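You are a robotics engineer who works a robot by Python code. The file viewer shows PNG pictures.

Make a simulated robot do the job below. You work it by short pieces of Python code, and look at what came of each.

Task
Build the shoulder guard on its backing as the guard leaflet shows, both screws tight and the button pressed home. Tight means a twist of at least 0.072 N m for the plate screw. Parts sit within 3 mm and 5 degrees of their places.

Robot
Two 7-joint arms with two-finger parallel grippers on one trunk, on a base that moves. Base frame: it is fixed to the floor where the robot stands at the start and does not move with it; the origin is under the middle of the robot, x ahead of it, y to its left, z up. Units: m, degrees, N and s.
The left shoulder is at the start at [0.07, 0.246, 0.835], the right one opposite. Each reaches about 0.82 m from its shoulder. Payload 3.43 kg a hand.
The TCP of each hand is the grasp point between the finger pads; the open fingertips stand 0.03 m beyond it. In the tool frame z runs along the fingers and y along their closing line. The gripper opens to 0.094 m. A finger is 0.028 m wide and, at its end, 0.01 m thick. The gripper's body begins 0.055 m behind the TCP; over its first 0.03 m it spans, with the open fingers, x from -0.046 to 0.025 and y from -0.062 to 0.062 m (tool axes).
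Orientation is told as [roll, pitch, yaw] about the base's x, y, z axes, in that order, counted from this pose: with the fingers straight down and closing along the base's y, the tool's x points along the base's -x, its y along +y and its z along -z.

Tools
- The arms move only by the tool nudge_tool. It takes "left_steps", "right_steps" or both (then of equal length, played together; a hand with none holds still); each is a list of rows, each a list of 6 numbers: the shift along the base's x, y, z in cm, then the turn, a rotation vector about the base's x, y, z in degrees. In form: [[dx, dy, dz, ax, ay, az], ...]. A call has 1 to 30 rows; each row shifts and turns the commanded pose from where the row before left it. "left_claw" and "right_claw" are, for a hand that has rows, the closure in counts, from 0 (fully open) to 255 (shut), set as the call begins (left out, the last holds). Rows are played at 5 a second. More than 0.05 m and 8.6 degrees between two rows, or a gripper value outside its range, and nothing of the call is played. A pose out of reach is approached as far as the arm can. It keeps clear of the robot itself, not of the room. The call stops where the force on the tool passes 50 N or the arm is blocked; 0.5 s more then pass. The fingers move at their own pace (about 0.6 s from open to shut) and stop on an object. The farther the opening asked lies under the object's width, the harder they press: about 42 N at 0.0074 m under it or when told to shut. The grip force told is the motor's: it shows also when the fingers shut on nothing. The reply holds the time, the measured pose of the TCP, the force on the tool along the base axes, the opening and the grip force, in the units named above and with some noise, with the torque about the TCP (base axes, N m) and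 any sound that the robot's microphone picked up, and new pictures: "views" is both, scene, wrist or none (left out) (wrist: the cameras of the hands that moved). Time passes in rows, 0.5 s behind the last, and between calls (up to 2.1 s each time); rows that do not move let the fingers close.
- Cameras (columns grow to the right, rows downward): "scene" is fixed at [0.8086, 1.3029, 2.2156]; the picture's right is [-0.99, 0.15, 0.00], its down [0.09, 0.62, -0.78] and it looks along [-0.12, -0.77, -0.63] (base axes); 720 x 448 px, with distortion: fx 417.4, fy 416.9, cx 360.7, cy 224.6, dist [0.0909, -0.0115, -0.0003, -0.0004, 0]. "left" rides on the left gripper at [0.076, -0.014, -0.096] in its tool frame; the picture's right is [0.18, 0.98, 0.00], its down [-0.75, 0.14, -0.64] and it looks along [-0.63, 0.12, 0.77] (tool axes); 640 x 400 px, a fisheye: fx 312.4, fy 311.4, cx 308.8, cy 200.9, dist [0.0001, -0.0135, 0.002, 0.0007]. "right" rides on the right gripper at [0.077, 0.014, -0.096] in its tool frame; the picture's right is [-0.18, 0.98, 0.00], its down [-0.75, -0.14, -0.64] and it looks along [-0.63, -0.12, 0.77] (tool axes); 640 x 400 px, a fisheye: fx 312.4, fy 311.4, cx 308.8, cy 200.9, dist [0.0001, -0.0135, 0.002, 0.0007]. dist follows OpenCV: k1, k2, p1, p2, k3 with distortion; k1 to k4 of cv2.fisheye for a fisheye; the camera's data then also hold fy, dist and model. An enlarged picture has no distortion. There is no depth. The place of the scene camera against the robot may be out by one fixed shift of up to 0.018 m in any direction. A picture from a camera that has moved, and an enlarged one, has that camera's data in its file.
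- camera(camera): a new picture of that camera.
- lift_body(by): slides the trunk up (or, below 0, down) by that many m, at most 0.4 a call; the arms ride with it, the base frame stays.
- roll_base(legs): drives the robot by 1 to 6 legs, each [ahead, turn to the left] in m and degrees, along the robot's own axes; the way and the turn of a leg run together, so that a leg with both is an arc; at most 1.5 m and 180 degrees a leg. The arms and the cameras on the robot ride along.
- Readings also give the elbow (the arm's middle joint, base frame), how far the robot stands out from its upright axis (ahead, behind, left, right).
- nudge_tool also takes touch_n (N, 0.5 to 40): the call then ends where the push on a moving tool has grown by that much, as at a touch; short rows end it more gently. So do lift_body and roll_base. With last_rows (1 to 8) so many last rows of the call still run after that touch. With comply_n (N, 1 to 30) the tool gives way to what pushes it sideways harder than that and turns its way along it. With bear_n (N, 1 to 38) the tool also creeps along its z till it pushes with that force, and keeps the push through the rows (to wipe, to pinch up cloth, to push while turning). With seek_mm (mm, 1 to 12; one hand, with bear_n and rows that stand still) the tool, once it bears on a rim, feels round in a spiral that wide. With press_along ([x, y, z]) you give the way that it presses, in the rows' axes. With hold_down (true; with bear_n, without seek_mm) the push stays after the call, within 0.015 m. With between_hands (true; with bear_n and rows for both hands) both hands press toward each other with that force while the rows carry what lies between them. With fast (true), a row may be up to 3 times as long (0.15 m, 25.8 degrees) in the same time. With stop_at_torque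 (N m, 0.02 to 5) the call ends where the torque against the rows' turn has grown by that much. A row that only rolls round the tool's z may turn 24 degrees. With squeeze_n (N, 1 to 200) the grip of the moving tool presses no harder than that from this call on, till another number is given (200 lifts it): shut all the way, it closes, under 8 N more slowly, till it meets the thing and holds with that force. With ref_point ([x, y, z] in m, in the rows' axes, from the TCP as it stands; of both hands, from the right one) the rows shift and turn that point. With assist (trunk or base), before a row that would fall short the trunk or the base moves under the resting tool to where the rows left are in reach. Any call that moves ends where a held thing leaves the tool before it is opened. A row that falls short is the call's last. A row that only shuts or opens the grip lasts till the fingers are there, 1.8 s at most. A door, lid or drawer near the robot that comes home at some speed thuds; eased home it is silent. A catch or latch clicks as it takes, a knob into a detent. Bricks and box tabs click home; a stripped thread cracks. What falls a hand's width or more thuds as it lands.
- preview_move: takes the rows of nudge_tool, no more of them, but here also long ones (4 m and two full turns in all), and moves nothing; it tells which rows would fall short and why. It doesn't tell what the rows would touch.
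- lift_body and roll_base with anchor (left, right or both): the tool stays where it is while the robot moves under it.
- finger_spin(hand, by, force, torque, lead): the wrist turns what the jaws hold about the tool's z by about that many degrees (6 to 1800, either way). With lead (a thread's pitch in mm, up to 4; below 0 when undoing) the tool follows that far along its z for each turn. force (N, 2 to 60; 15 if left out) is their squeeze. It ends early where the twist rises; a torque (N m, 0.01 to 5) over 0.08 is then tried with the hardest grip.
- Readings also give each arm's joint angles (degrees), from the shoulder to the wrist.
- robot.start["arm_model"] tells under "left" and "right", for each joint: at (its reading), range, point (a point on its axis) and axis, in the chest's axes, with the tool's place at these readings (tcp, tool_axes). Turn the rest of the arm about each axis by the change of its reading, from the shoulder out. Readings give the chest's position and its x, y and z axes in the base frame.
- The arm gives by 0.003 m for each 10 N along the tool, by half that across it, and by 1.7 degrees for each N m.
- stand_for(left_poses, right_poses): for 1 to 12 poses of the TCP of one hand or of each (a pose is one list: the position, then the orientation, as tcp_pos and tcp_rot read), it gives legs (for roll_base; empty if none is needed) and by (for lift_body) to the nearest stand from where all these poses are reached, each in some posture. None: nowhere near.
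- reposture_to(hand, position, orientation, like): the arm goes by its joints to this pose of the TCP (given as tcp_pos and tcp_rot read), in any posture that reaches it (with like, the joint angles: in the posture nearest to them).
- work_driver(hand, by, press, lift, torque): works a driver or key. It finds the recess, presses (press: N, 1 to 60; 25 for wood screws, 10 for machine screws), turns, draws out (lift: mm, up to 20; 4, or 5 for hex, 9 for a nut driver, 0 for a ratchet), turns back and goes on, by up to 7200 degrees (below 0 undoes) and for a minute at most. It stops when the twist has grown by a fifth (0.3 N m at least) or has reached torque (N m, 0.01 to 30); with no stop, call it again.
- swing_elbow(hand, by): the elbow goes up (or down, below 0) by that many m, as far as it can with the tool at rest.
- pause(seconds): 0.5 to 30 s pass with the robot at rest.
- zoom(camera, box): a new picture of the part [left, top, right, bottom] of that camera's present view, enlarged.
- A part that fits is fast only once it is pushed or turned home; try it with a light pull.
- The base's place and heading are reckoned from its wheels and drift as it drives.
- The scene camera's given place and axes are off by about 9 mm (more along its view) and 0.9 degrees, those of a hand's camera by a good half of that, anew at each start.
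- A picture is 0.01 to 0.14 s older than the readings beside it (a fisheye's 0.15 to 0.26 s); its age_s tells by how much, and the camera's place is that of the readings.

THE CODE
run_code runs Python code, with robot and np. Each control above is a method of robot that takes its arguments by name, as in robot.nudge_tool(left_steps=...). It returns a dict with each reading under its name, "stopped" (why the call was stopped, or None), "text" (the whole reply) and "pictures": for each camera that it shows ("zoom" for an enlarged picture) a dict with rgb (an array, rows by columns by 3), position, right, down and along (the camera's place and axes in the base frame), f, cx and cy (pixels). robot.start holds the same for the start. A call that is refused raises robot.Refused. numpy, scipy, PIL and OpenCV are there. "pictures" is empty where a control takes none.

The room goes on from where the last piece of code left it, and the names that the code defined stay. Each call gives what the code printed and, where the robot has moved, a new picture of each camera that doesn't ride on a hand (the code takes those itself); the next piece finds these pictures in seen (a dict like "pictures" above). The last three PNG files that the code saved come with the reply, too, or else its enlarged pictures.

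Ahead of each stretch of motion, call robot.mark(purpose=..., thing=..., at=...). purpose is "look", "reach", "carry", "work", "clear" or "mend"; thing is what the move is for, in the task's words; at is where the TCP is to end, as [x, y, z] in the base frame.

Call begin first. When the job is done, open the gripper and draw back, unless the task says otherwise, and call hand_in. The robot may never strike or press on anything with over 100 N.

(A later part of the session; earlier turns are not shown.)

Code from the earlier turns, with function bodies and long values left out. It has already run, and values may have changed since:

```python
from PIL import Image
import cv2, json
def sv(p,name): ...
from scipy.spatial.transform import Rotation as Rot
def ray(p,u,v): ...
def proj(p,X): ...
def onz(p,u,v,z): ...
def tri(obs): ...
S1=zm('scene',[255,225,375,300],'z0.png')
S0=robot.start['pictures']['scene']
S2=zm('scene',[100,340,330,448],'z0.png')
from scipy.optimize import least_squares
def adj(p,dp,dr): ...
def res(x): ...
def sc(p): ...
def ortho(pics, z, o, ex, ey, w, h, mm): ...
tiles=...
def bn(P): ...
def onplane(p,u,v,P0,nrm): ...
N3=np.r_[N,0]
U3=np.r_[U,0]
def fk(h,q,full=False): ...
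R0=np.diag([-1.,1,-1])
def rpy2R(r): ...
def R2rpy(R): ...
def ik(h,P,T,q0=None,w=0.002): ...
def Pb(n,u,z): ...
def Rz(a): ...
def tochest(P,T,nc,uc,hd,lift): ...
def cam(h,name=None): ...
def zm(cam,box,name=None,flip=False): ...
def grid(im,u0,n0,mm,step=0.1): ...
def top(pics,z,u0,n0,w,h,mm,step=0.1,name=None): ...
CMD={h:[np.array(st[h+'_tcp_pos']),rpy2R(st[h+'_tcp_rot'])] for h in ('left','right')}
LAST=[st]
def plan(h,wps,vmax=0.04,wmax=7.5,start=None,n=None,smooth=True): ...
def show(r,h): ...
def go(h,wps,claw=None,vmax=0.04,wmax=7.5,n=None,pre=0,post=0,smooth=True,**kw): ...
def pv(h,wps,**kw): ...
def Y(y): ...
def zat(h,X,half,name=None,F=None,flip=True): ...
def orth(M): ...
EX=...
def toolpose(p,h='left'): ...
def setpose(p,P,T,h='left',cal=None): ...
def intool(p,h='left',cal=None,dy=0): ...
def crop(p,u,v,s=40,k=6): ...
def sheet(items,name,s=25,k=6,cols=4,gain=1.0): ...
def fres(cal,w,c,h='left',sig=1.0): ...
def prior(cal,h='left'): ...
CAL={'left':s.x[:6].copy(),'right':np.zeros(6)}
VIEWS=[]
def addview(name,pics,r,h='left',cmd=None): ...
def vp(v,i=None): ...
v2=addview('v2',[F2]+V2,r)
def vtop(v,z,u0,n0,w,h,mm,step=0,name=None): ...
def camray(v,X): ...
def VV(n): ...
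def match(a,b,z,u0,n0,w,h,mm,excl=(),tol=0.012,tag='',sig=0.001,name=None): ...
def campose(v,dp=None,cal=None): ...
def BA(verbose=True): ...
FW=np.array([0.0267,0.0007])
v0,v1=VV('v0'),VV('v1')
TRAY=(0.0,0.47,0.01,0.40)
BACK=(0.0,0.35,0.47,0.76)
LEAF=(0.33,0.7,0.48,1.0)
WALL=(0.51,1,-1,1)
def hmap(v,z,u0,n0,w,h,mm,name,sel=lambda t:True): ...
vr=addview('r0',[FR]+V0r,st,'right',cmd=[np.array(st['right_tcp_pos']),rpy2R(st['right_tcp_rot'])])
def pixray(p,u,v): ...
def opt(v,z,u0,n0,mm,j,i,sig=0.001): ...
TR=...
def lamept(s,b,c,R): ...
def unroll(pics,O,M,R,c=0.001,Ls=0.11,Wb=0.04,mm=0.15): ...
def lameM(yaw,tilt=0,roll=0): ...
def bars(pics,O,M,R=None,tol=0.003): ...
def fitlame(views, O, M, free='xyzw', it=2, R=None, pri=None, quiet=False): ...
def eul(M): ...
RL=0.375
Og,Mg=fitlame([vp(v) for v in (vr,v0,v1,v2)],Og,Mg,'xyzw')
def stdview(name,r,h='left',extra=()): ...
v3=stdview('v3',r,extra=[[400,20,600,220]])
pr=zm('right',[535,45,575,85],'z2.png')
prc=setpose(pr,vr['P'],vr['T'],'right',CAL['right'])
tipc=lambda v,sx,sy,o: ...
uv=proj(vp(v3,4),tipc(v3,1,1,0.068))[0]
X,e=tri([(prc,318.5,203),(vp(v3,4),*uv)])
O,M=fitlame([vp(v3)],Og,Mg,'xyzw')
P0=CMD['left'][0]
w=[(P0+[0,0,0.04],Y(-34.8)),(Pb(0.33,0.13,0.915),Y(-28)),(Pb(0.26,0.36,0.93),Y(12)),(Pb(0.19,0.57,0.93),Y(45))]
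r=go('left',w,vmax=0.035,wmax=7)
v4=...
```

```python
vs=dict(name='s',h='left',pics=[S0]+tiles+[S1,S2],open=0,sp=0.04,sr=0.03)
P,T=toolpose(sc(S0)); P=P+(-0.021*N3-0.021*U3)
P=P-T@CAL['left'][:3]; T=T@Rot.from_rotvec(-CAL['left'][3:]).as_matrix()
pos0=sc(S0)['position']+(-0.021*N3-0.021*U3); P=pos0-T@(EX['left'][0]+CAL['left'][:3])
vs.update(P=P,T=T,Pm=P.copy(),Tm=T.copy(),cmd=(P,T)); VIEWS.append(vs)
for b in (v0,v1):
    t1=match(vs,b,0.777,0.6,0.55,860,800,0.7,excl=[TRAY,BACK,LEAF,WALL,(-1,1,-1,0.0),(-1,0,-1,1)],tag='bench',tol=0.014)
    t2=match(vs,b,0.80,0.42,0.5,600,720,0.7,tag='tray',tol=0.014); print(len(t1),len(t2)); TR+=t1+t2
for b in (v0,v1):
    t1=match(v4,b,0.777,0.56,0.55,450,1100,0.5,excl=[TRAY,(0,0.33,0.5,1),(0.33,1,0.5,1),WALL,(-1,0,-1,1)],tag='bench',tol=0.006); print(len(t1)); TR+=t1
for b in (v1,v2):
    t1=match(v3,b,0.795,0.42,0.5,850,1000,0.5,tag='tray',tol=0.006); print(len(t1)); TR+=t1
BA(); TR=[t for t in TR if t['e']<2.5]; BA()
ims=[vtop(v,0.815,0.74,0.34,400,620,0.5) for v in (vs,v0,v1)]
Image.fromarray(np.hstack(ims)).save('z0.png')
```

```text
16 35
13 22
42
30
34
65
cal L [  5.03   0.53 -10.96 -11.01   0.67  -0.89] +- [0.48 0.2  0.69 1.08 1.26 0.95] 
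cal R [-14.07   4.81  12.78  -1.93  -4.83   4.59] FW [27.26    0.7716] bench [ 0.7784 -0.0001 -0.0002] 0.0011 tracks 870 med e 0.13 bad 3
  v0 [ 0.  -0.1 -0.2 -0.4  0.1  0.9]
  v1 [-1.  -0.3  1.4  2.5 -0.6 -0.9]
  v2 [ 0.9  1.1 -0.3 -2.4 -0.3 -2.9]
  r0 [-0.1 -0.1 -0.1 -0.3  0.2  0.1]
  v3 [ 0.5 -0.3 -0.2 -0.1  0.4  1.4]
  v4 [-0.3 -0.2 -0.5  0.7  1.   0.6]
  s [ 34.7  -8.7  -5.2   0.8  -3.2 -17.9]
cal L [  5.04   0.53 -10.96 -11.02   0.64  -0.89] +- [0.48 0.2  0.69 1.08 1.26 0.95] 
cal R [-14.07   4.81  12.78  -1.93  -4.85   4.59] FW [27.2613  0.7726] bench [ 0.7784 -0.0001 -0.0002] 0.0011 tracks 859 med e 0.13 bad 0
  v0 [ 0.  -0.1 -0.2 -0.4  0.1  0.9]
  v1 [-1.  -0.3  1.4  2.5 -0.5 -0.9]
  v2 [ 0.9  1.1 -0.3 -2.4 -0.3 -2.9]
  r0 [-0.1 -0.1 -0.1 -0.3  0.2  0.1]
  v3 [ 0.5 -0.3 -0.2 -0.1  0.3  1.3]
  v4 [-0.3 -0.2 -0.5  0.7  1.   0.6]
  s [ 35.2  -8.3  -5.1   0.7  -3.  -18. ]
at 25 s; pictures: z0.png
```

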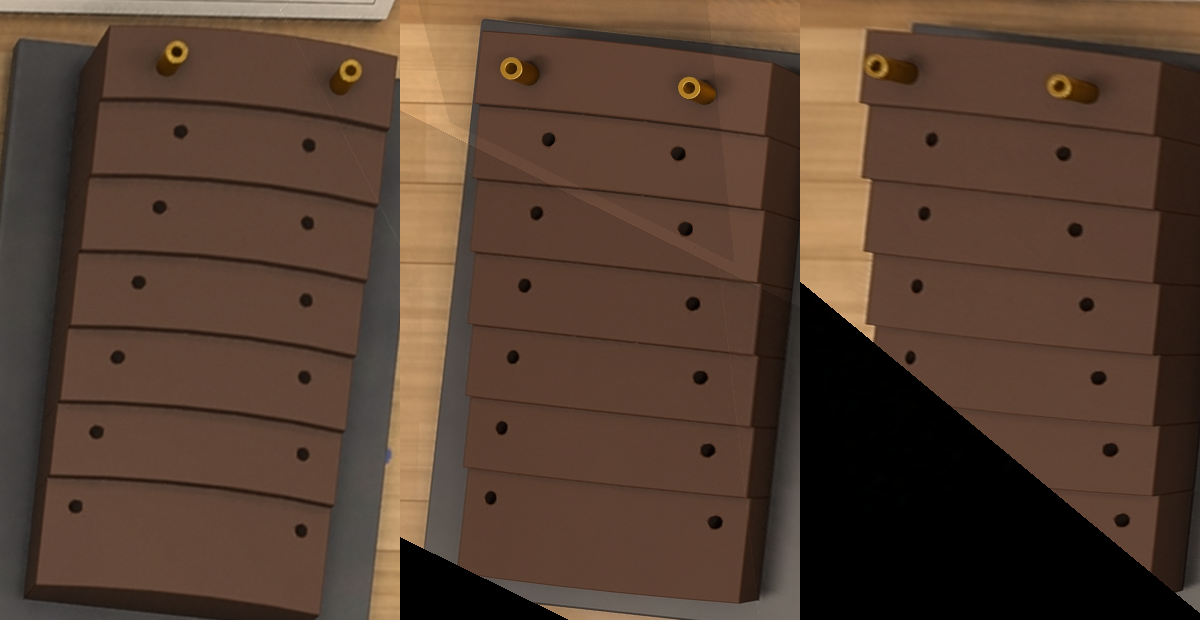

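```python
def hole(v,X,rad=0.006,mm=0.1):
    n,u,z=bn(X); k=int(rad*1000/mm*1.3); im=vtop(v,z,u+k*mm/1000,n+k*mm/1000,2*k+1,2*k+1,mm).astype(np.float32)
    if (im.sum(2)==0).mean()>0.02: return None
    g=cv2.GaussianBlur(im[...,0],(0,0),1.5); bg=np.median(g); lo=np.percentile(g,3)
    if lo>0.6*bg: return None
    m=(g<lo+0.62*(bg-lo)).astype(np.uint8); nn,lab,stt,cen=cv2.connectedComponentsWithStats(m); i=1+stt[1:,4].argmax()
    d=2*np.sqrt(stt[i,4]/np.pi)*mm
    if not(5<d<8.5) or stt[i,0]==0 or stt[i,1]==0 or stt[i,0]+stt[i,2]>2*k or stt[i,1]+stt[i,3]>2*k: return None
    return Pb(n+(k-cen[i,1])*mm/1000,u+(k-cen[i,0])*mm/1000,z),d
HP={}
L_=[(90,498),(102,428),(113,357),(124,286),(136,213),(148,140)]; R_=[(315,522),(307,451),(300,378),(292,304),(285,229),(278,154)]
SL=[(75,506),(96,432),(117,357),(138,282),(159,207),(180,131)]; SR=[(301,531),(302,454),(304,377),(306,300),(307,223),(308,145)]
def trirays(ob):
    A=np.zeros((3,3));b=np.zeros(3)
    for nme,d,sg in ob:
        o,R=campose(VV(nme)); dd=R@d; w=1/(sg*np.linalg.norm(o-Pb(0.2,0.6,0.81)))**2; M=(np.eye(3)-np.outer(dd,dd))*w; A+=M;b+=M@o
    return np.linalg.solve(A,b)
for i in range(6):
    for sd,a,b in (('L',L_[i],SL[i]),('R',R_[i],SR[i])):
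        X=trirays([opt(v0,0.815,0.74,0.34,0.5,*a),opt(vs,0.815,0.74,0.34,0.5,*b)]); ob=[]; ds=[]
        for v in (vs,v0,v1,v4):
            if v is v4 and (sd,i) not in (('R',0),('R',1),('R',5)): continue
            o=hole(v,X)
            if o: ob.append((v['name'],camray(v,o[0])[0],0.0003 if v is vs else 0.0005)); ds.append(round(o[1],1))
        HP[sd,i]=dict(obs=ob,tag='hole'); TR.append(HP[sd,i]); print(sd,i,ds)
BA(False)
for i in range(6):
    a,b=HP['L',i]['X'],HP['R',i]['X']; print(i,bn(a),bn(b),'mid',bn((a+b)/2),'sp',np.linalg.norm(a-b).round(4),'dir',np.degrees(np.arctan2(*(a-b)[[1,0]])).round(2),HP['L',i]['e'].round(1),HP['R',i]['e'].round(1))
a=zat('left',Pb(0.10,0.57,0.81),0.035,'z0.png'); b=zat('left',Pb(0.28,0.56,0.815),0.045,'z1.png')
v4['pics']+=[a,b]
zm('scene',[225,350,275,392],'z2.png');
```

```text
L 0 [np.float64(7.2), np.float64(6.4)]
R 0 [np.float64(6.8), np.float64(7.2), np.float64(7.5), np.float64(7.0)]
L 1 [np.float64(7.2), np.float64(6.5)]
R 1 [np.float64(6.7), np.float64(7.2), np.float64(7.5), np.float64(7.0)]
L 2 [np.float64(7.2), np.float64(6.5)]
R 2 [np.float64(6.8), np.float64(7.3), np.float64(7.5)]
L 3 [np.float64(7.1), np.float64(6.7), np.float64(6.5)]
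R 3 [np.float64(6.8), np.float64(7.1), np.float64(7.2)]
L 4 [np.float64(7.1), np.float64(6.7), np.float64(6.5)]
R 4 [np.float64(6.9), np.float64(7.1), np.float64(7.3)]
L 5 [np.float64(7.1), np.float64(6.7), np.float64(6.5)]
R 5 [np.float64(6.9), np.float64(7.1), np.float64(7.3), np.float64(6.9)]
cal L [  5.12   0.52 -10.99 -11.03   0.33  -0.92] +- [0.47 0.2  0.69 1.05 1.13 0.94] 
cal R [-14.03   4.82  12.75  -1.93  -4.98   4.57] FW [27.2766  0.7883] bench [ 0.7783 -0.0002 -0.0001] 0.0011 tracks 871 med e 0.13 bad 0
0 [0.0909 0.7003 0.8085] [0.0786 0.587  0.8084] mid [0.0848 0.6437 0.8084] sp 0.114 dir 46.78 0.0 0.1
1 [0.1262 0.6914 0.8125] [0.115  0.5881 0.8124] mid [0.1206 0.6398 0.8124] sp 0.1039 dir 46.79 0.0 0.1
2 [0.1615 0.6825 0.8164] [0.1513 0.5891 0.8164] mid [0.1564 0.6358 0.8164] sp 0.094 dir 46.77 0.0 0.0
3 [0.1967 0.6736 0.8203] [0.1876 0.5902 0.8202] mid [0.1921 0.6319 0.8202] sp 0.0839 dir 46.81 0.2 0.1
4 [0.2319 0.6648 0.8239] [0.224  0.5913 0.8238] mid [0.228  0.628  0.8238] sp 0.0739 dir 46.84 0.2 0.4
5 [0.2672 0.6559 0.8275] [0.2602 0.5923 0.8273] mid [0.2637 0.6241 0.8274] sp 0.064 dir 46.69 0.4 0.7
at 25 s; pictures: z0.png, z1.png, z2.png
```

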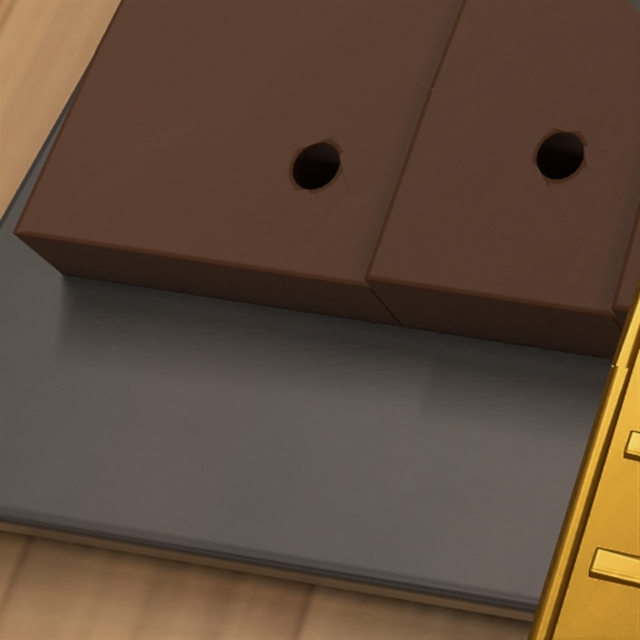

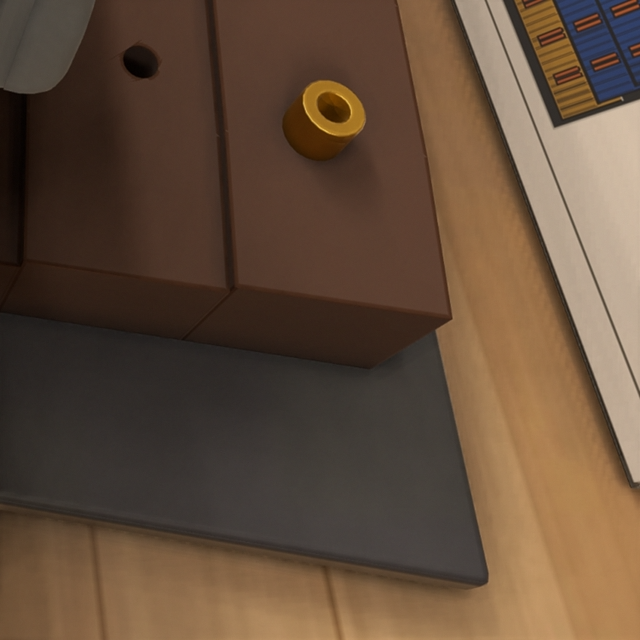

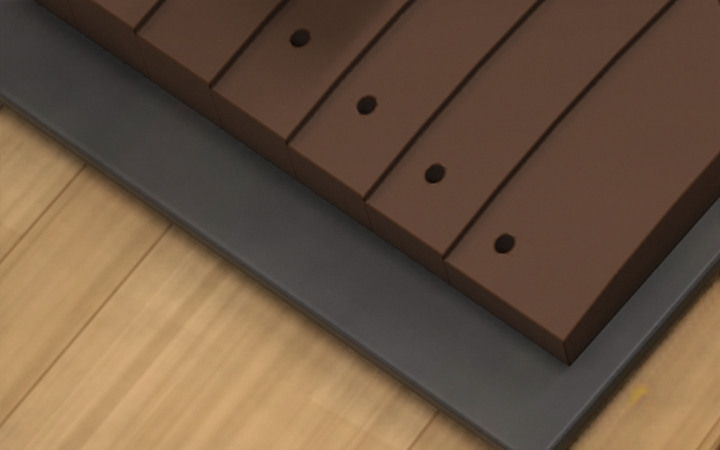

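```python
mids=np.array([(HP['L',i]['X']+HP['R',i]['X'])/2 for i in range(6)])
BY=46.8; Bx=np.array([np.cos(np.radians(BY)),np.sin(np.radians(BY)),0]); Bn=np.array([Bx[1],-Bx[0],0]); Z=np.array([0,0,1.])
BO=mids[0].copy(); BO[2]=0
def bk(X): X=np.array(X)-BO; return np.array([X@Bn,X@Bx,X[2]])*1000
def Pk(b,s,z): return BO+Bn*b/1000+Bx*s/1000+Z*z/1000
print([bk(m).round(2) for m in mids])
pa,pb=vp(v4,-2),vp(v4,-1)
c1=trirays([('v4',pixray(a,15,234),0.0005),opt(v0,0.815,0.74,0.34,0.5,341,603)]); print('corner',bk(c1))
c2=trirays([('v4',pixray(b,451,318),0.0005),opt(v0,0.815,0.74,0.34,0.5,373,63)]); print('corner top',bk(c2))
hw=(bk(c1)[1]+bk(c2)[1])/2
for p,uv in [(pa,(15,234)),(pa,(365,282)),(pa,(370,276)),(pa,(610,311)),(pa,(65,275)),(pa,(400,325)),(pb,(20,262)),(pb,(226,288)),(pb,(235,286)),(pb,(451,318)),(pb,(370,367))]:
    print(uv,bk(onplane(p,*uv,Pk(0,hw,0),Bx)).round(1))
bR=trirays([('v4',pixray(b,334,108),0.0005),opt(v0,0.815,0.74,0.34,0.5,289,88),opt(vs,0.815,0.74,0.34,0.5,350,70)]); bL=trirays([opt(v0,0.815,0.74,0.34,0.5,111,68),opt(vs,0.815,0.74,0.34,0.5,177,51)])
print('boss',bk(bR),bk(bL))
lf=zm('left',[55,115,140,200],'z0.png')
```

```text
[array([  0.  ,   0.  , 808.43]), array([ 36.02,  -0.03, 812.43]), array([ 72.03,  -0.11, 816.39]), array([108.02,  -0.12, 820.21]), array([144.05,  -0.12, 823.82]), array([180.01,  -0.14, 827.4 ])]
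corner [ 24.7733 -56.7769 715.2132]
corner top [195.6504 -69.3785 794.9458]
(15, 234) [ 32.9 -63.1 735.7]
(365, 282) [-33.2 -63.1 731.5]
(370, 276) [-35.8 -63.1 727.2]
(610, 311) [-83.8 -63.1 725.4]
(65, 275) [ 28.3 -63.1 754.6]
(400, 325) [-30.9 -63.1 753.7]
(20, 262) [284.1 -63.1 779.4]
(226, 288) [245.8 -63.1 776.2]
(235, 286) [244.9 -63.1 774. ]
(451, 318) [201.  -63.1 773.5]
(370, 367) [206.1 -63.1 809.5]
boss [ 177.2681 -117.5111  889.3418] [210.1443  42.3787 840.5101]
at 25 s; pictures: z0.png
```

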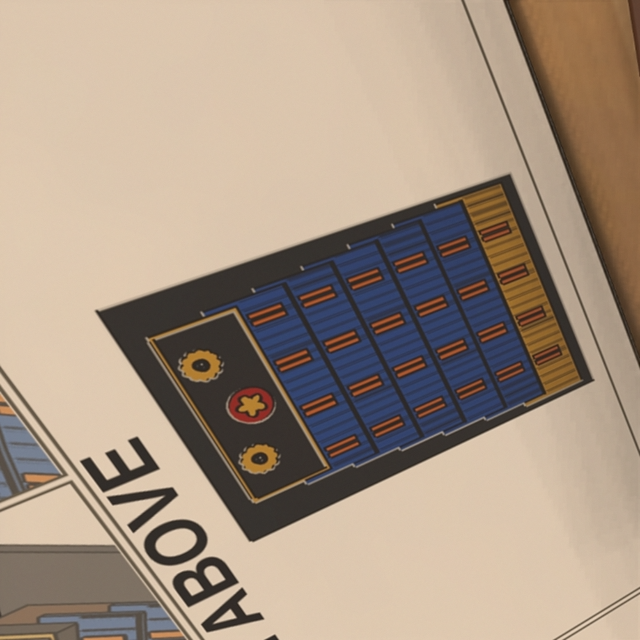

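```python
fl=lambda u,v:(639-u,639-v)
c1=trirays([('v4',pixray(a,*fl(15,234)),0.0005),opt(v0,0.815,0.74,0.34,0.5,341,603)]); print('corner',bk(c1))
c2=trirays([('v4',pixray(b,*fl(451,318)),0.0005),opt(v0,0.815,0.74,0.34,0.5,373,63)]); print('corner top',bk(c2))
hw=(bk(c1)[1]+bk(c2)[1])/2
for p,uv in [(pa,(15,234)),(pa,(365,282)),(pa,(370,276)),(pa,(610,311)),(pa,(65,275)),(pa,(400,325)),(pb,(20,262)),(pb,(226,288)),(pb,(235,286)),(pb,(451,318)),(pb,(370,367))]:
    print(uv,bk(onplane(p,*fl(*uv),Pk(0,hw,0),Bx)).round(1))
bR=trirays([('v4',pixray(b,*fl(334,108)),0.0005),opt(v0,0.815,0.74,0.34,0.5,289,88),opt(vs,0.815,0.74,0.34,0.5,350,70)])
print('boss',bk(bR),bk(bL))
Hm=cv2.getPerspectiveTransform(np.float32([[250.5,541],[96.5,311],[510,174.5],[593.5,380.5]]),np.float32([[30,30],[30+210*3,30],[30+210*3,30+300*3],[30,30+300*3]]))
Image.fromarray(cv2.warpPerspective(lf['rgb'],Hm,(690,960),flags=cv2.INTER_CUBIC)).save('z0.png')
def inhand(v,O0=None,M0=None,free='xyzw',R=None):
    pics=[intool(p,v['h'],CAL[v['h']]) for p in v['pics']]
    return fitlame([pics],O0,M0,free,R=R,it=3)
Oh=v3['T'].T@(Og-v3['P']); Mh=v3['T'].T@Mg
for R in (0.36,0.38,0.40):
    O,M=inhand(v4,Oh,Mh,R=R); print(O*1000,eul(R0@M))
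    O,M=inhand(v4,Oh,Mh,'xyzrw',R=R); print(O*1000,eul(R0@M))
Oh,Mh=inhand(v4,Oh,Mh)
Image.fromarray(unroll([intool(p,'left',CAL['left']) for p in v4['pics']],Oh,Mh,RL,c=0,mm=0.15,Wb=0.036,Ls=0.105)[0][:,400:]).save('z1.png')
```

```text
corner [-41.6562 -71.0685 803.1513]
corner top [230.4373 -71.66   824.3031]
(15, 234) [-41.  -71.4 804.1]
(365, 282) [ 12.8 -71.4 806.2]
(370, 276) [ 14.5 -71.4 809. ]
(610, 311) [ 49.  -71.4 809.4]
(65, 275) [-40.9 -71.4 788.6]
(400, 325) [ 12.6 -71.4 789.3]
(20, 262) [158.  -71.4 819.4]
(226, 288) [193.7 -71.4 821.8]
(235, 286) [194.7 -71.4 823.5]
(451, 318) [230.9 -71.4 823.5]
(370, 367) [230.7 -71.4 789.2]
boss [210.1527 -43.2129 840.0684] [210.1443  42.3787 840.5101]
bars 6 rms 0.93 sd [0.13 0.06 0.2  1.08]
[ 0.0839 -0.1117 23.4649] [179.7453  -2.538    0.1628]
bars 6 rms 0.7 sd [0.14 0.08 0.5  6.68 1.34]
[-0.0701  0.0074 24.1192] [179.6716  -2.5403   0.7127]
bars 6 rms 0.81 sd [0.13 0.06 0.2  1.05]
[ 0.0369 -0.0746 23.7109] [179.7534  -2.538    0.1632]
bars 6 rms 0.75 sd [0.16 0.08 0.5  6.48 1.3 ]
[-0.0151 -0.0359 23.9482] [179.7032  -2.5387   0.3497]
bars 6 rms 0.93 sd [0.13 0.06 0.19 1.09]
[-0.0136 -0.0617 23.9712] [179.7532  -2.538    0.1632]
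bars 6 rms 0.82 sd [0.17 0.08 0.5  6.41 1.29]
[ 0.0424 -0.1    23.7806] [179.7802  -2.5375   0.0166]
bars 6 rms 0.82 sd [0.13 0.06 0.2  1.07]
at 25 s; pictures: z0.png, z1.png
```

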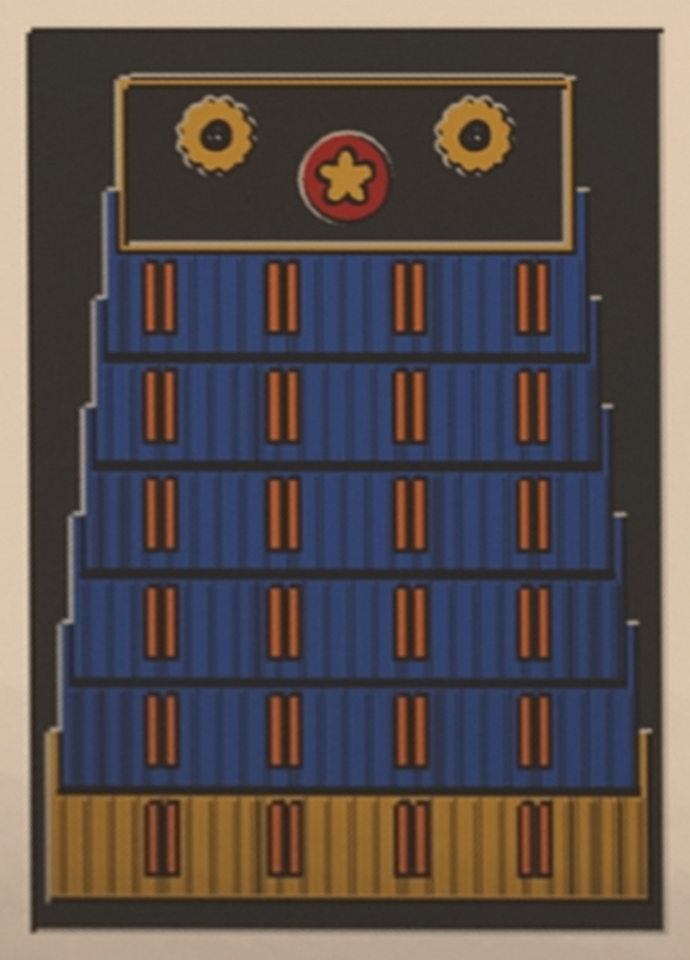

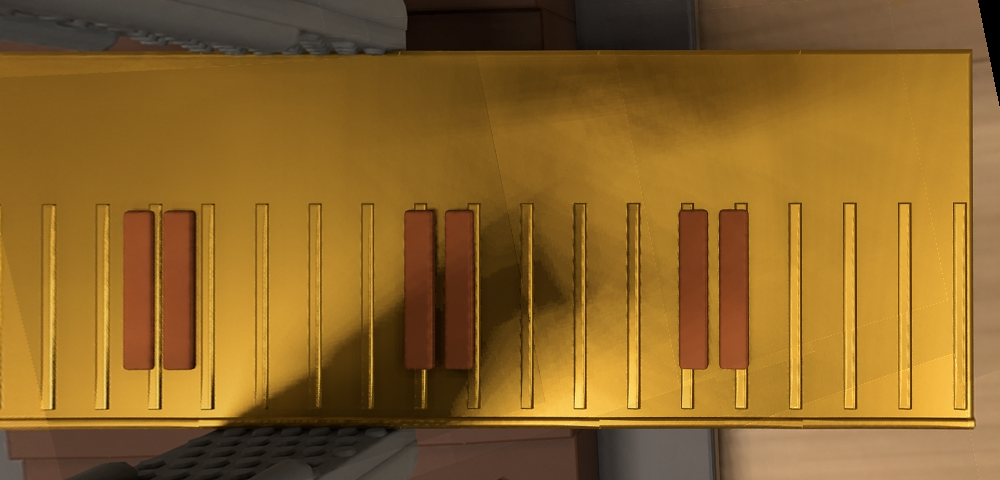

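```python
Image.fromarray(np.hstack([v3['pics'][4]['rgb'],v4['pics'][4]['rgb']])).save('z0.png')
for v in (v3,v4):
    o,im=bars([intool(p,'left',CAL['left']) for p in v['pics']],Oh,Mh); print([(i,(Mh.T@(X-Oh)*1000).round(2),round(hh,1),round(ww,1)) for i,X,hh,ww in o])
    O,M=inhand(v,Oh,Mh); print(O*1000)
zm('scene',[235,300,295,345],'z1.png');
```

```text
[(np.int64(4), array([18.34, -8.18,  0.15]), np.float64(23.4), np.float64(4.2)), (np.int64(5), array([24.27, -8.13, -0.19]), np.float64(23.4), np.float64(4.0)), (np.int64(6), array([58.73, -7.9 , -4.02]), np.float64(23.2), np.float64(4.0)), (np.int64(7), array([64.64, -7.91, -5.  ]), np.float64(23.2), np.float64(4.0)), (np.int64(0), array([-63.66,  -8.91,  -4.83]), np.float64(23.2), np.float64(5.0)), (np.int64(1), array([-57.68,  -8.81,  -3.86]), np.float64(23.1), np.float64(5.0))]
bars 6 rms 0.73 sd [0.11 0.06 0.21 1.05]
[-0.2551  0.9786 24.7842]
[(np.int64(1), array([-58.75,  -7.31,  -4.02]), np.float64(23.2), np.float64(4.8)), (np.int64(2), array([-23.8 ,  -7.47,  -0.16]), np.float64(23.2), np.float64(4.0)), (np.int64(3), array([-17.9 ,  -7.57,   0.17]), np.float64(23.2), np.float64(4.4)), (np.int64(6), array([58.84, -7.52, -4.04]), np.float64(23.4), np.float64(3.9)), (np.int64(7), array([64.78, -7.46, -5.03]), np.float64(23.4), np.float64(3.9)), (np.int64(0), array([-64.99,  -7.65,  -5.06]), np.float64(23.2), np.float64(4.8))]
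bars 6 rms 0.77 sd [0.13 0.06 0.19 1.04]
[ 0.0488 -0.0715 23.657 ]
at 25 s; pictures: z0.png, z1.png
```

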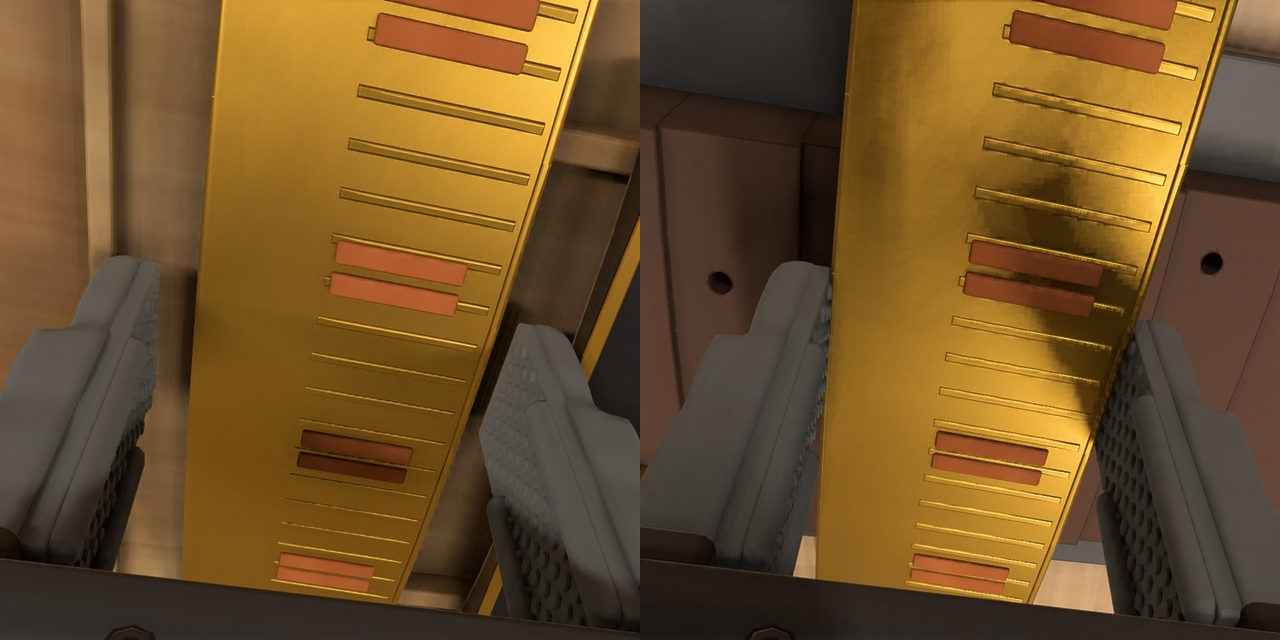

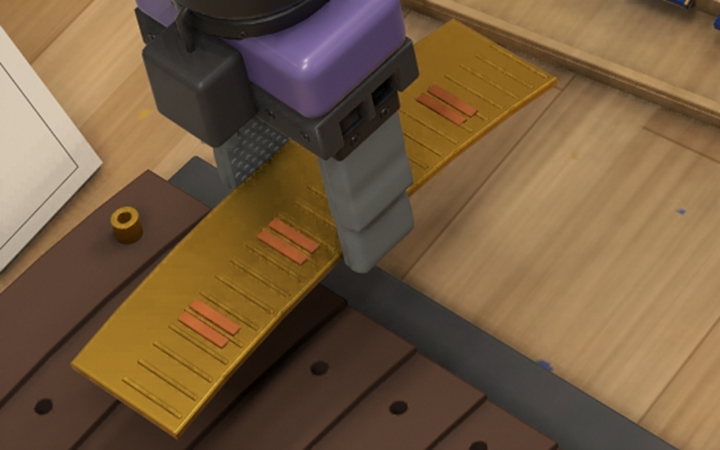

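```python
ps=zm('scene',[235,300,295,345]); psc=setpose(ps,vs['P'],vs['T'],'left',CAL['left'])
Ow,Mw=v4['P']+v4['T']@Oh,v4['T']@Mh
print(proj(psc,np.array([lamept(s,b,0,RL) for s,b in [(-0.1008,0.028),(-0.1008,-0.028),(0.1008,0.028),(0.1008,-0.028)]])@Mw.T+Ow).round(1))
CROWN=[bk(m)[2]+((114-10*i)/2)**2/(2*375) for i,m in enumerate(mids)]; print(CROWN)
TH=2.5
def lametcp(i,dz,Oh,Mh):
    Md=lameM(BY-180); Od=Pk(36*i-16,0,CROWN[i]+TH+dz); T=Md@Mh.T; return Od-T@Oh,T
P,T=lametcp(0,15,Oh,Mh); print(bn(P),R2rpy(T))
CMD['left'][0]=CMD['left'][0]-N3*0.0013
w=[(P+[0,0,0.025]+Bn*0.02,T),(P,T)]
print(pv('left',w+[lametcp(0,3,Oh,Mh)]))
r=go('left',w,vmax=0.03)
EXT=[[20,20,220,220],[100,0,220,120],[400,0,520,120],[100,100,220,220],[400,100,520,220]]
v5=stdview('v5',r,extra=EXT); sv(v5['pics'][0],'left.png')
def btop(v,z,b0,s0,w,h,mm,name=None):
    im=ortho(sorted(vp(v),key=lambda p:p['f']),z/1000,Pk(b0,s0,0),-Bx,-Bn,w,h,mm)
    if name: Image.fromarray(im).save(name)
    return im
btop(v5,815,180,100,1000,1000,0.25,'z0.png');
```

```text
[[ 72.1 358.5]
 [175.4 429.3]
 [454.2  16.7]
 [555.9  76.6]]
[np.float64(812.7659636824701), np.float64(816.0311745282849), np.float64(819.3329534474269), np.float64(822.5639377551374), np.float64(825.6432193426997), np.float64(828.768663500465)]
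[0.0678 0.6457 0.8539] [-2.5373  0.1741 47.0472]
every row is in reach
left stop: None | nuz [0.069  0.6446 0.8516] rot [-2.3, 0.2, 47.0] | meas-cmd mm [ 1.2 -1.1 -2.3] | F [0.1, -1.4, 0.2] M [-0.01, 0.03, 0.02] | open 0.0555 26.8 | q [156.1, 30.3, -83.8, 128.0, 61.7, -33.3, -3.8] chest z 1.1127
  >> ["left joints allow a turn about the tool's z of: [180.0, -180.0]"]
v5 cam-cmd [ 0.5 -1.6 -3.2] tcp-cmd [ 1.2 -1.1 -2.3] rot-cmd [ 0.13  0.15 -0.02]
at 27 s; pictures: scene, left.png, z0.png
```

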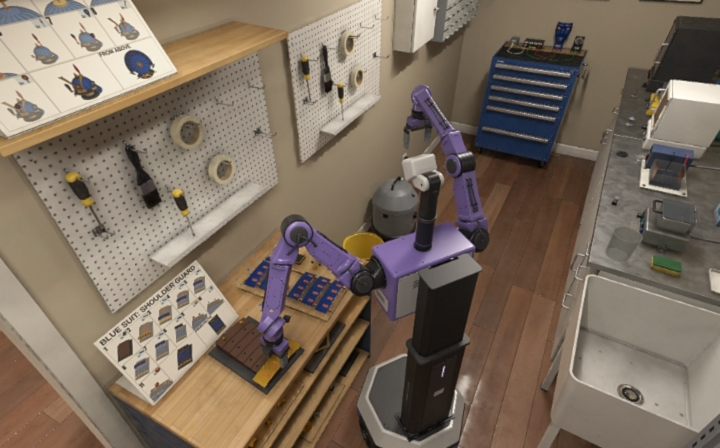

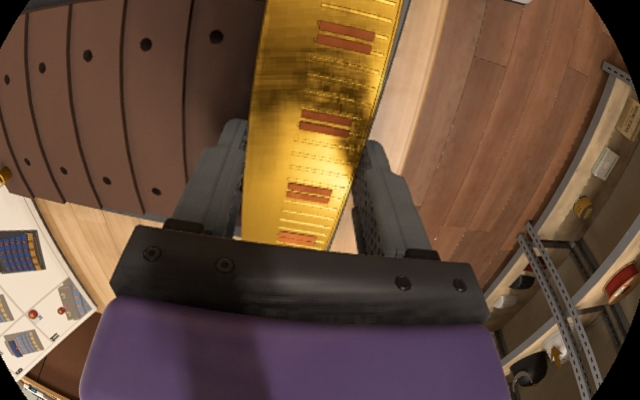

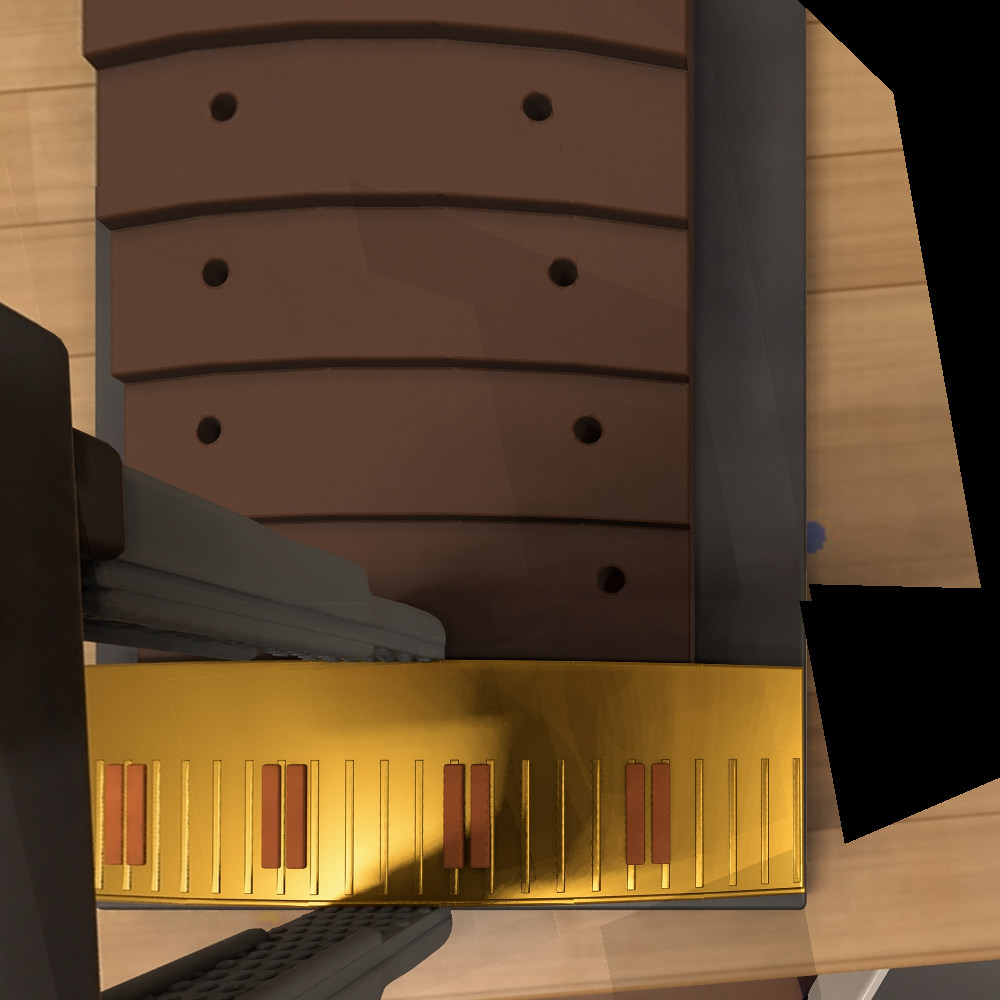

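```python
def addholes(v,keys):
    for k in keys:
        o=hole(v,HP[k]['X'])
        if o: HP[k]['obs'].append((v['name'],camray(v,o[0])[0],0.0008)); print(k,(bk(o[0])-bk(HP[k]['X'])).round(2),round(o[1],1),end=' | ')
    print()
addholes(v5,[('R',i) for i in range(1,6)]+[('L',i) for i in range(2,6)])
v5['sp']=0.0015
BA()
def refit_back():
    global mids,BO,BY,Bx,Bn,CROWN
    mids=np.array([(HP['L',i]['X']+HP['R',i]['X'])/2 for i in range(6)])
    d=sum(HP['L',i]['X']-HP['R',i]['X'] for i in range(6)); e=mids[5]-mids[0]
    BY=(np.degrees(np.arctan2(d[1],d[0]))+np.degrees(np.arctan2(e[1],e[0]))+90)/2
    Bx=np.array([np.cos(np.radians(BY)),np.sin(np.radians(BY)),0]); Bn=np.array([Bx[1],-Bx[0],0]); BO=mids.mean(0)-Bn*0.09; BO[2]=0
    CROWN=[bk(m)[2]+((114-10*i)/2)**2/(2*375) for i,m in enumerate(mids)]; print('BY',BY,bn(BO),np.round(CROWN,1),[bk(HP[k]['X']).round(1) for k in (('L',0),('R',0),('L',5),('R',5))])
refit_back()
Oh,Mh=inhand(v5,Oh,Mh); print(Oh*1000,eul(R0@Mh))
Ow,Mw=v5['P']+v5['T']@Oh,v5['T']@Mh
print('lame',bk(Ow),eul(Mw)-[BY-180,0,0],'pins',[bk(lamept(s,0.016,-0.008,RL)@Mw.T+Ow).round(2) for s in (-0.0583,0.0583)])
print('actual-cmd',bk(v5['P'])-bk(v5['cmd'][0]))
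sv(zm('scene',[235,335,295,395]),'z0.png')
```

```text
('R', 1) [-0.15 -0.27  0.  ] 7.0 | ('R', 2) [-0.2  -0.12  0.  ] 7.0 | ('R', 3) [-0.37 -0.07  0.  ] 6.9 | ('R', 4) [-0.51 -0.1   0.  ] 6.9 | ('R', 5) [-0.49 -0.05  0.  ] 6.9 | ('L', 2) [-0.31 -0.29  0.  ] 6.4 | ('L', 3) [-0.44 -0.34  0.  ] 6.6 | ('L', 4) [-0.57 -0.44  0.  ] 6.6 | ('L', 5) [-0.87 -0.47  0.  ] 6.6 | 
cal L [  5.14   0.55 -11.   -10.88   0.21  -0.86] +- [0.46 0.18 0.69 0.98 1.07 0.91] 
cal R [-14.02   4.83  12.74  -1.89  -5.02   4.58] FW [27.2811  0.7918] bench [ 0.7783 -0.0001 -0.    ] 0.0011 tracks 871 med e 0.12 bad 0
  v0 [-0.  -0.  -0.3 -0.2  0.   1.1]
  v1 [-1.  -0.2  1.4  2.4 -0.4 -0.9]
  v2 [ 0.9  1.  -0.3 -2.4 -0.1 -2.9]
  r0 [-0.1 -0.1 -0.1 -0.3  0.2  0.1]
  v3 [ 0.5 -0.4 -0.2 -0.1  0.3  1.4]
  v4 [-0.3 -0.3 -0.6  0.9  1.   0.7]
  s [ 37.3  -7.8  -3.    1.   -2.6 -19.5]
  v5 [ 0.2  0.   0.2  0.1 -0.1 -0.4]
BY 46.78202098863092 [0.0848 0.6437 0.    ] [812.7 816.  819.3 822.4 825.5 828.6] [array([ -0. ,  57. , 808.3]), array([ -0. , -57. , 808.3]), array([180. ,  32. , 827.2]), array([179.9, -32. , 827.2])]
bars 8 rms 0.83 sd [0.11 0.05 0.2  0.98]
[ 0.127  -0.1458 23.6969] [179.8143  -2.5378   0.1659]
lame [-14.9577  -1.1559 827.6707] [ 0.0351 -0.1943  0.0018] pins [array([  0.97,  55.68, 815.19]), array([  1.03, -57.97, 815.19])]
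actual-cmd [ 1.0713 -1.1062 -2.5489]
at 27 s; pictures: z0.png
```

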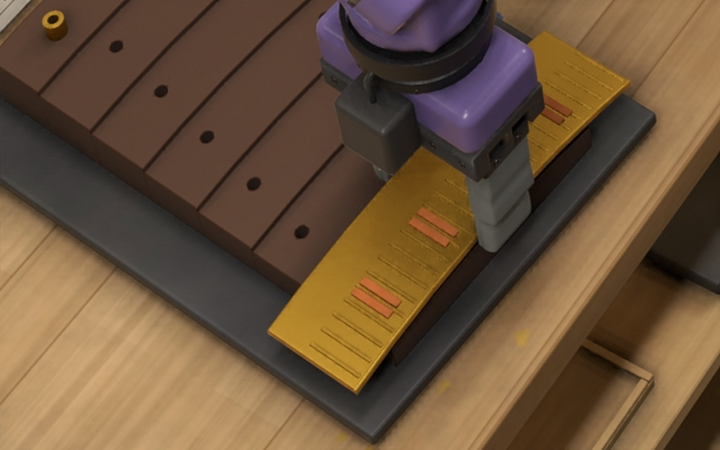

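```python
def locate(name,r,keys,h='left',extra=EXT):
    # pose of the hand from the known holes
    v=stdview(name,r,h,extra); VIEWS.pop(); ob=[]
    for k in keys:
        o=hole(v,HP[k]['X'])
        if o: ob.append((camray(v,o[0])[0],HP[k]['X']))
    def f(x):
        o,R=campose(v,x); rr=[]
        for d,X in ob: rr+=list(np.cross(X-o,R@d)/0.00012)
        return np.r_[rr,x[:3]/0.001,x[3:]/0.0015]
    s=least_squares(f,np.zeros(6),x_scale=0.001,loss='soft_l1'); v['P']=v['Pm']+s.x[:3]; v['T']=Rot.from_rotvec(s.x[3:]).as_matrix()@v['Tm']
    print(len(ob),'holes; corr',(s.x*1000).round(2),'rms',np.sqrt(np.mean(s.fun[:-6]**2)).round(2) if ob else None,'actual-cmd (bk)',(bk(v['P'])-bk(v['cmd'][0])).round(2)); return v
ks=[('R',i) for i in range(1,6)]+[('L',i) for i in range(2,6)]
v=locate('v5b',r,ks)
print(bk(v['P']),bk(v5['P']),bn(toolpose(v['pics'][0])[0]),bn(toolpose(v5['pics'][0])[0]))
```

```text
v5b cam-cmd [ 0.5 -1.6 -3.2] tcp-cmd [ 1.2 -1.1 -2.3] rot-cmd [ 0.13  0.15 -0.02]
9 holes; corr [ 0.17  0.05  0.17  0.08 -0.29 -0.57] rms 0.18 actual-cmd (bk) [ 1.07 -1.07 -2.57]
[-16.0776  -0.9306 851.3167] [-16.073   -0.9623 851.3414] [0.0683 0.6441 0.8507] [0.0683 0.6441 0.8507]
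at 27 s; pictures: 169_zoom.png, 170_zoom.png, 171_zoom.png
```

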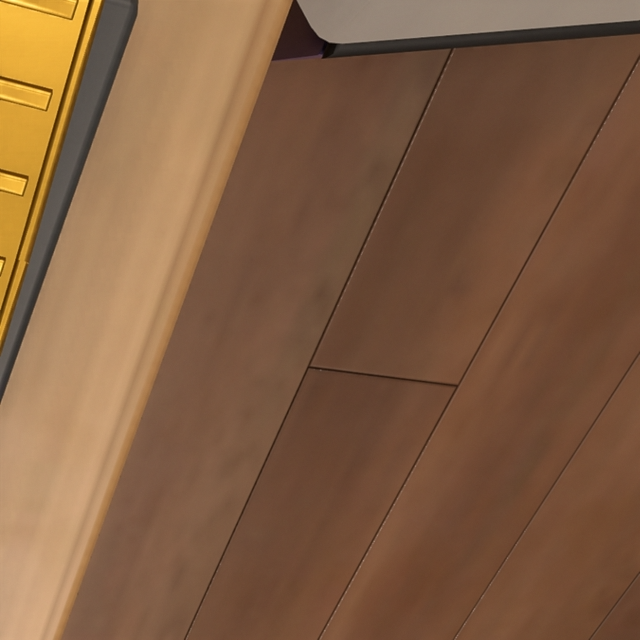

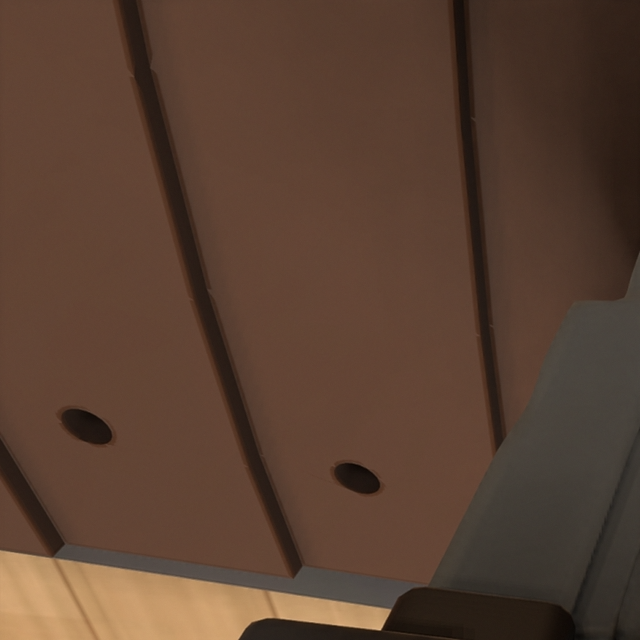

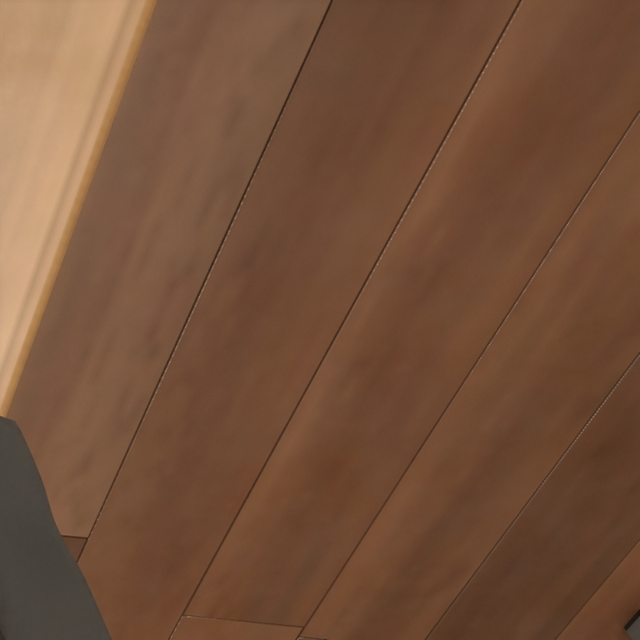

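```python
CMD['left']=[v5['P'].copy(),v5['T'].copy()]
P,T=lametcp(0,10,Oh,Mh)
r=go('left',[(P,T)],n=2,smooth=False,touch_n=3)
v=locate('v6',r,ks); Ow,Mw=v['P']+v['T']@Oh,v['T']@Mh; print('lame',bk(Ow),eul(Mw)-[BY-180,0,0])
sv(v['pics'][0],'left.png')
```

```text
left stop: None | nuz [0.0676 0.6454 0.8503] rot [-2.7, 0.1, 46.9] | meas-cmd mm [-0.1 -0.3  1.5] | F [0.3, 0.5, 0.1] M [-0.02, -0.01, -0.04] | open 0.0555 27.5 | q [156.4, 30.6, -84.2, 128.0, 62.6, -33.0, -5.2] chest z 1.1127
  >> ["left joints allow a turn about the tool's z of: [180.0, -180.0]"]
v6 cam-cmd [ 0.9 -0.6  1.1] tcp-cmd [-0.1 -0.3  1.5] rot-cmd [-0.01 -0.22 -0.04]
9 holes; corr [-0.1   1.07 -1.12  0.86  3.17  1.6 ] rms 0.28 actual-cmd (bk) [-0.38  0.31  0.14]
lame [-16.3794   0.3364 825.3118] [ 0.0497 -0.0053  0.0548]
at 28 s; pictures: scene, left.png
```

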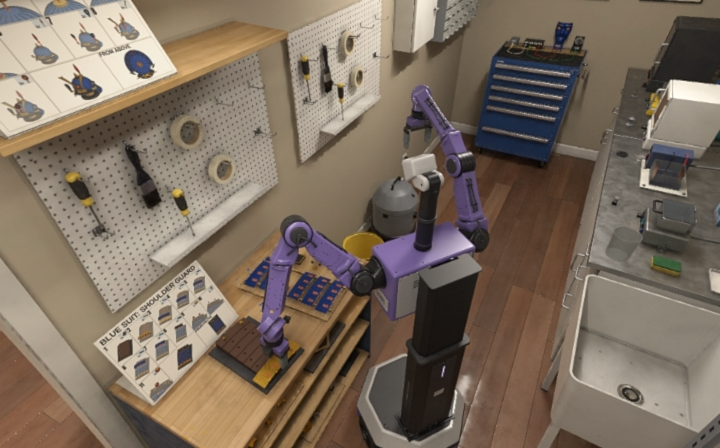

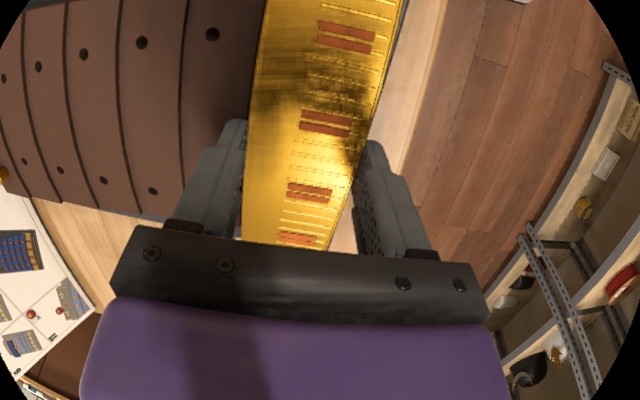

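```python
CMD['left']=[v['P'].copy(),v['T'].copy()]
P,T=lametcp(0,2.5,Oh,Mh)
r=go('left',[(P,T)],n=8,smooth=False,touch_n=3)
v=locate('v7',r,ks); Oh2,Mh2=inhand(v,Oh,Mh,'xyzrw'); print(Oh2*1000,eul(R0@Mh2)); Ow,Mw=v['P']+v['T']@Oh,v['T']@Mh; print('lame',bk(Ow),eul(Mw)-[BY-180,0,0],'tip',bk(v['P']+v['T']@[0,-0.028,0.03]))
sv(v['pics'][4],'z0.png'); sv(zm('scene',[235,335,295,395]),'z1.png')
```

```text
left stop: stopped in row 8 (left hand): the force on the tool changed by as much as was asked; the commanded pose now lies on the row's line, as far along as the tool got | nuz [0.0694 0.6445 0.8445] rot [-2.8, 0.1, 46.9] | meas-cmd mm [ 1.7 -1.2  3.2] | F [-0.7, 0.4, 0.4] M [-0.02, -0.01, -0.04] | open 0.0555 27.3 | q [153.6, 31.5, -83.1, 127.7, 67.5, -34.1, -8.4] chest z 1.1138
  >> ["left joints allow a turn about the tool's z of: [180.0, -180.0]", "stopped in row 8 (left hand): the force on the tool changed by as much as was asked; the commanded pose now lies on the row's line, as far along as the tool got"]
v7 cam-cmd [-0.9  0.   0.5] tcp-cmd [0. 0. 0.] rot-cmd [-0.1  -0.34 -0.07]
9 holes; corr [-0.4   1.77 -0.32  0.24 -0.14 -0.06] rms 0.19 actual-cmd (bk) [-1.95  0.99 -0.06]
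bars 8 rms 1.3 sd [0.14 0.06 0.35 4.45 1.2 ]
[ 0.1211 -0.0552 23.8366] [179.6789  -2.5384   0.3116]
lame [-16.0525   0.0697 820.7781] [-0.0715  0.3136  0.1802] tip [ 12.0804   0.2531 815.8686]
at 30 s; pictures: scene, z0.png, z1.png
```

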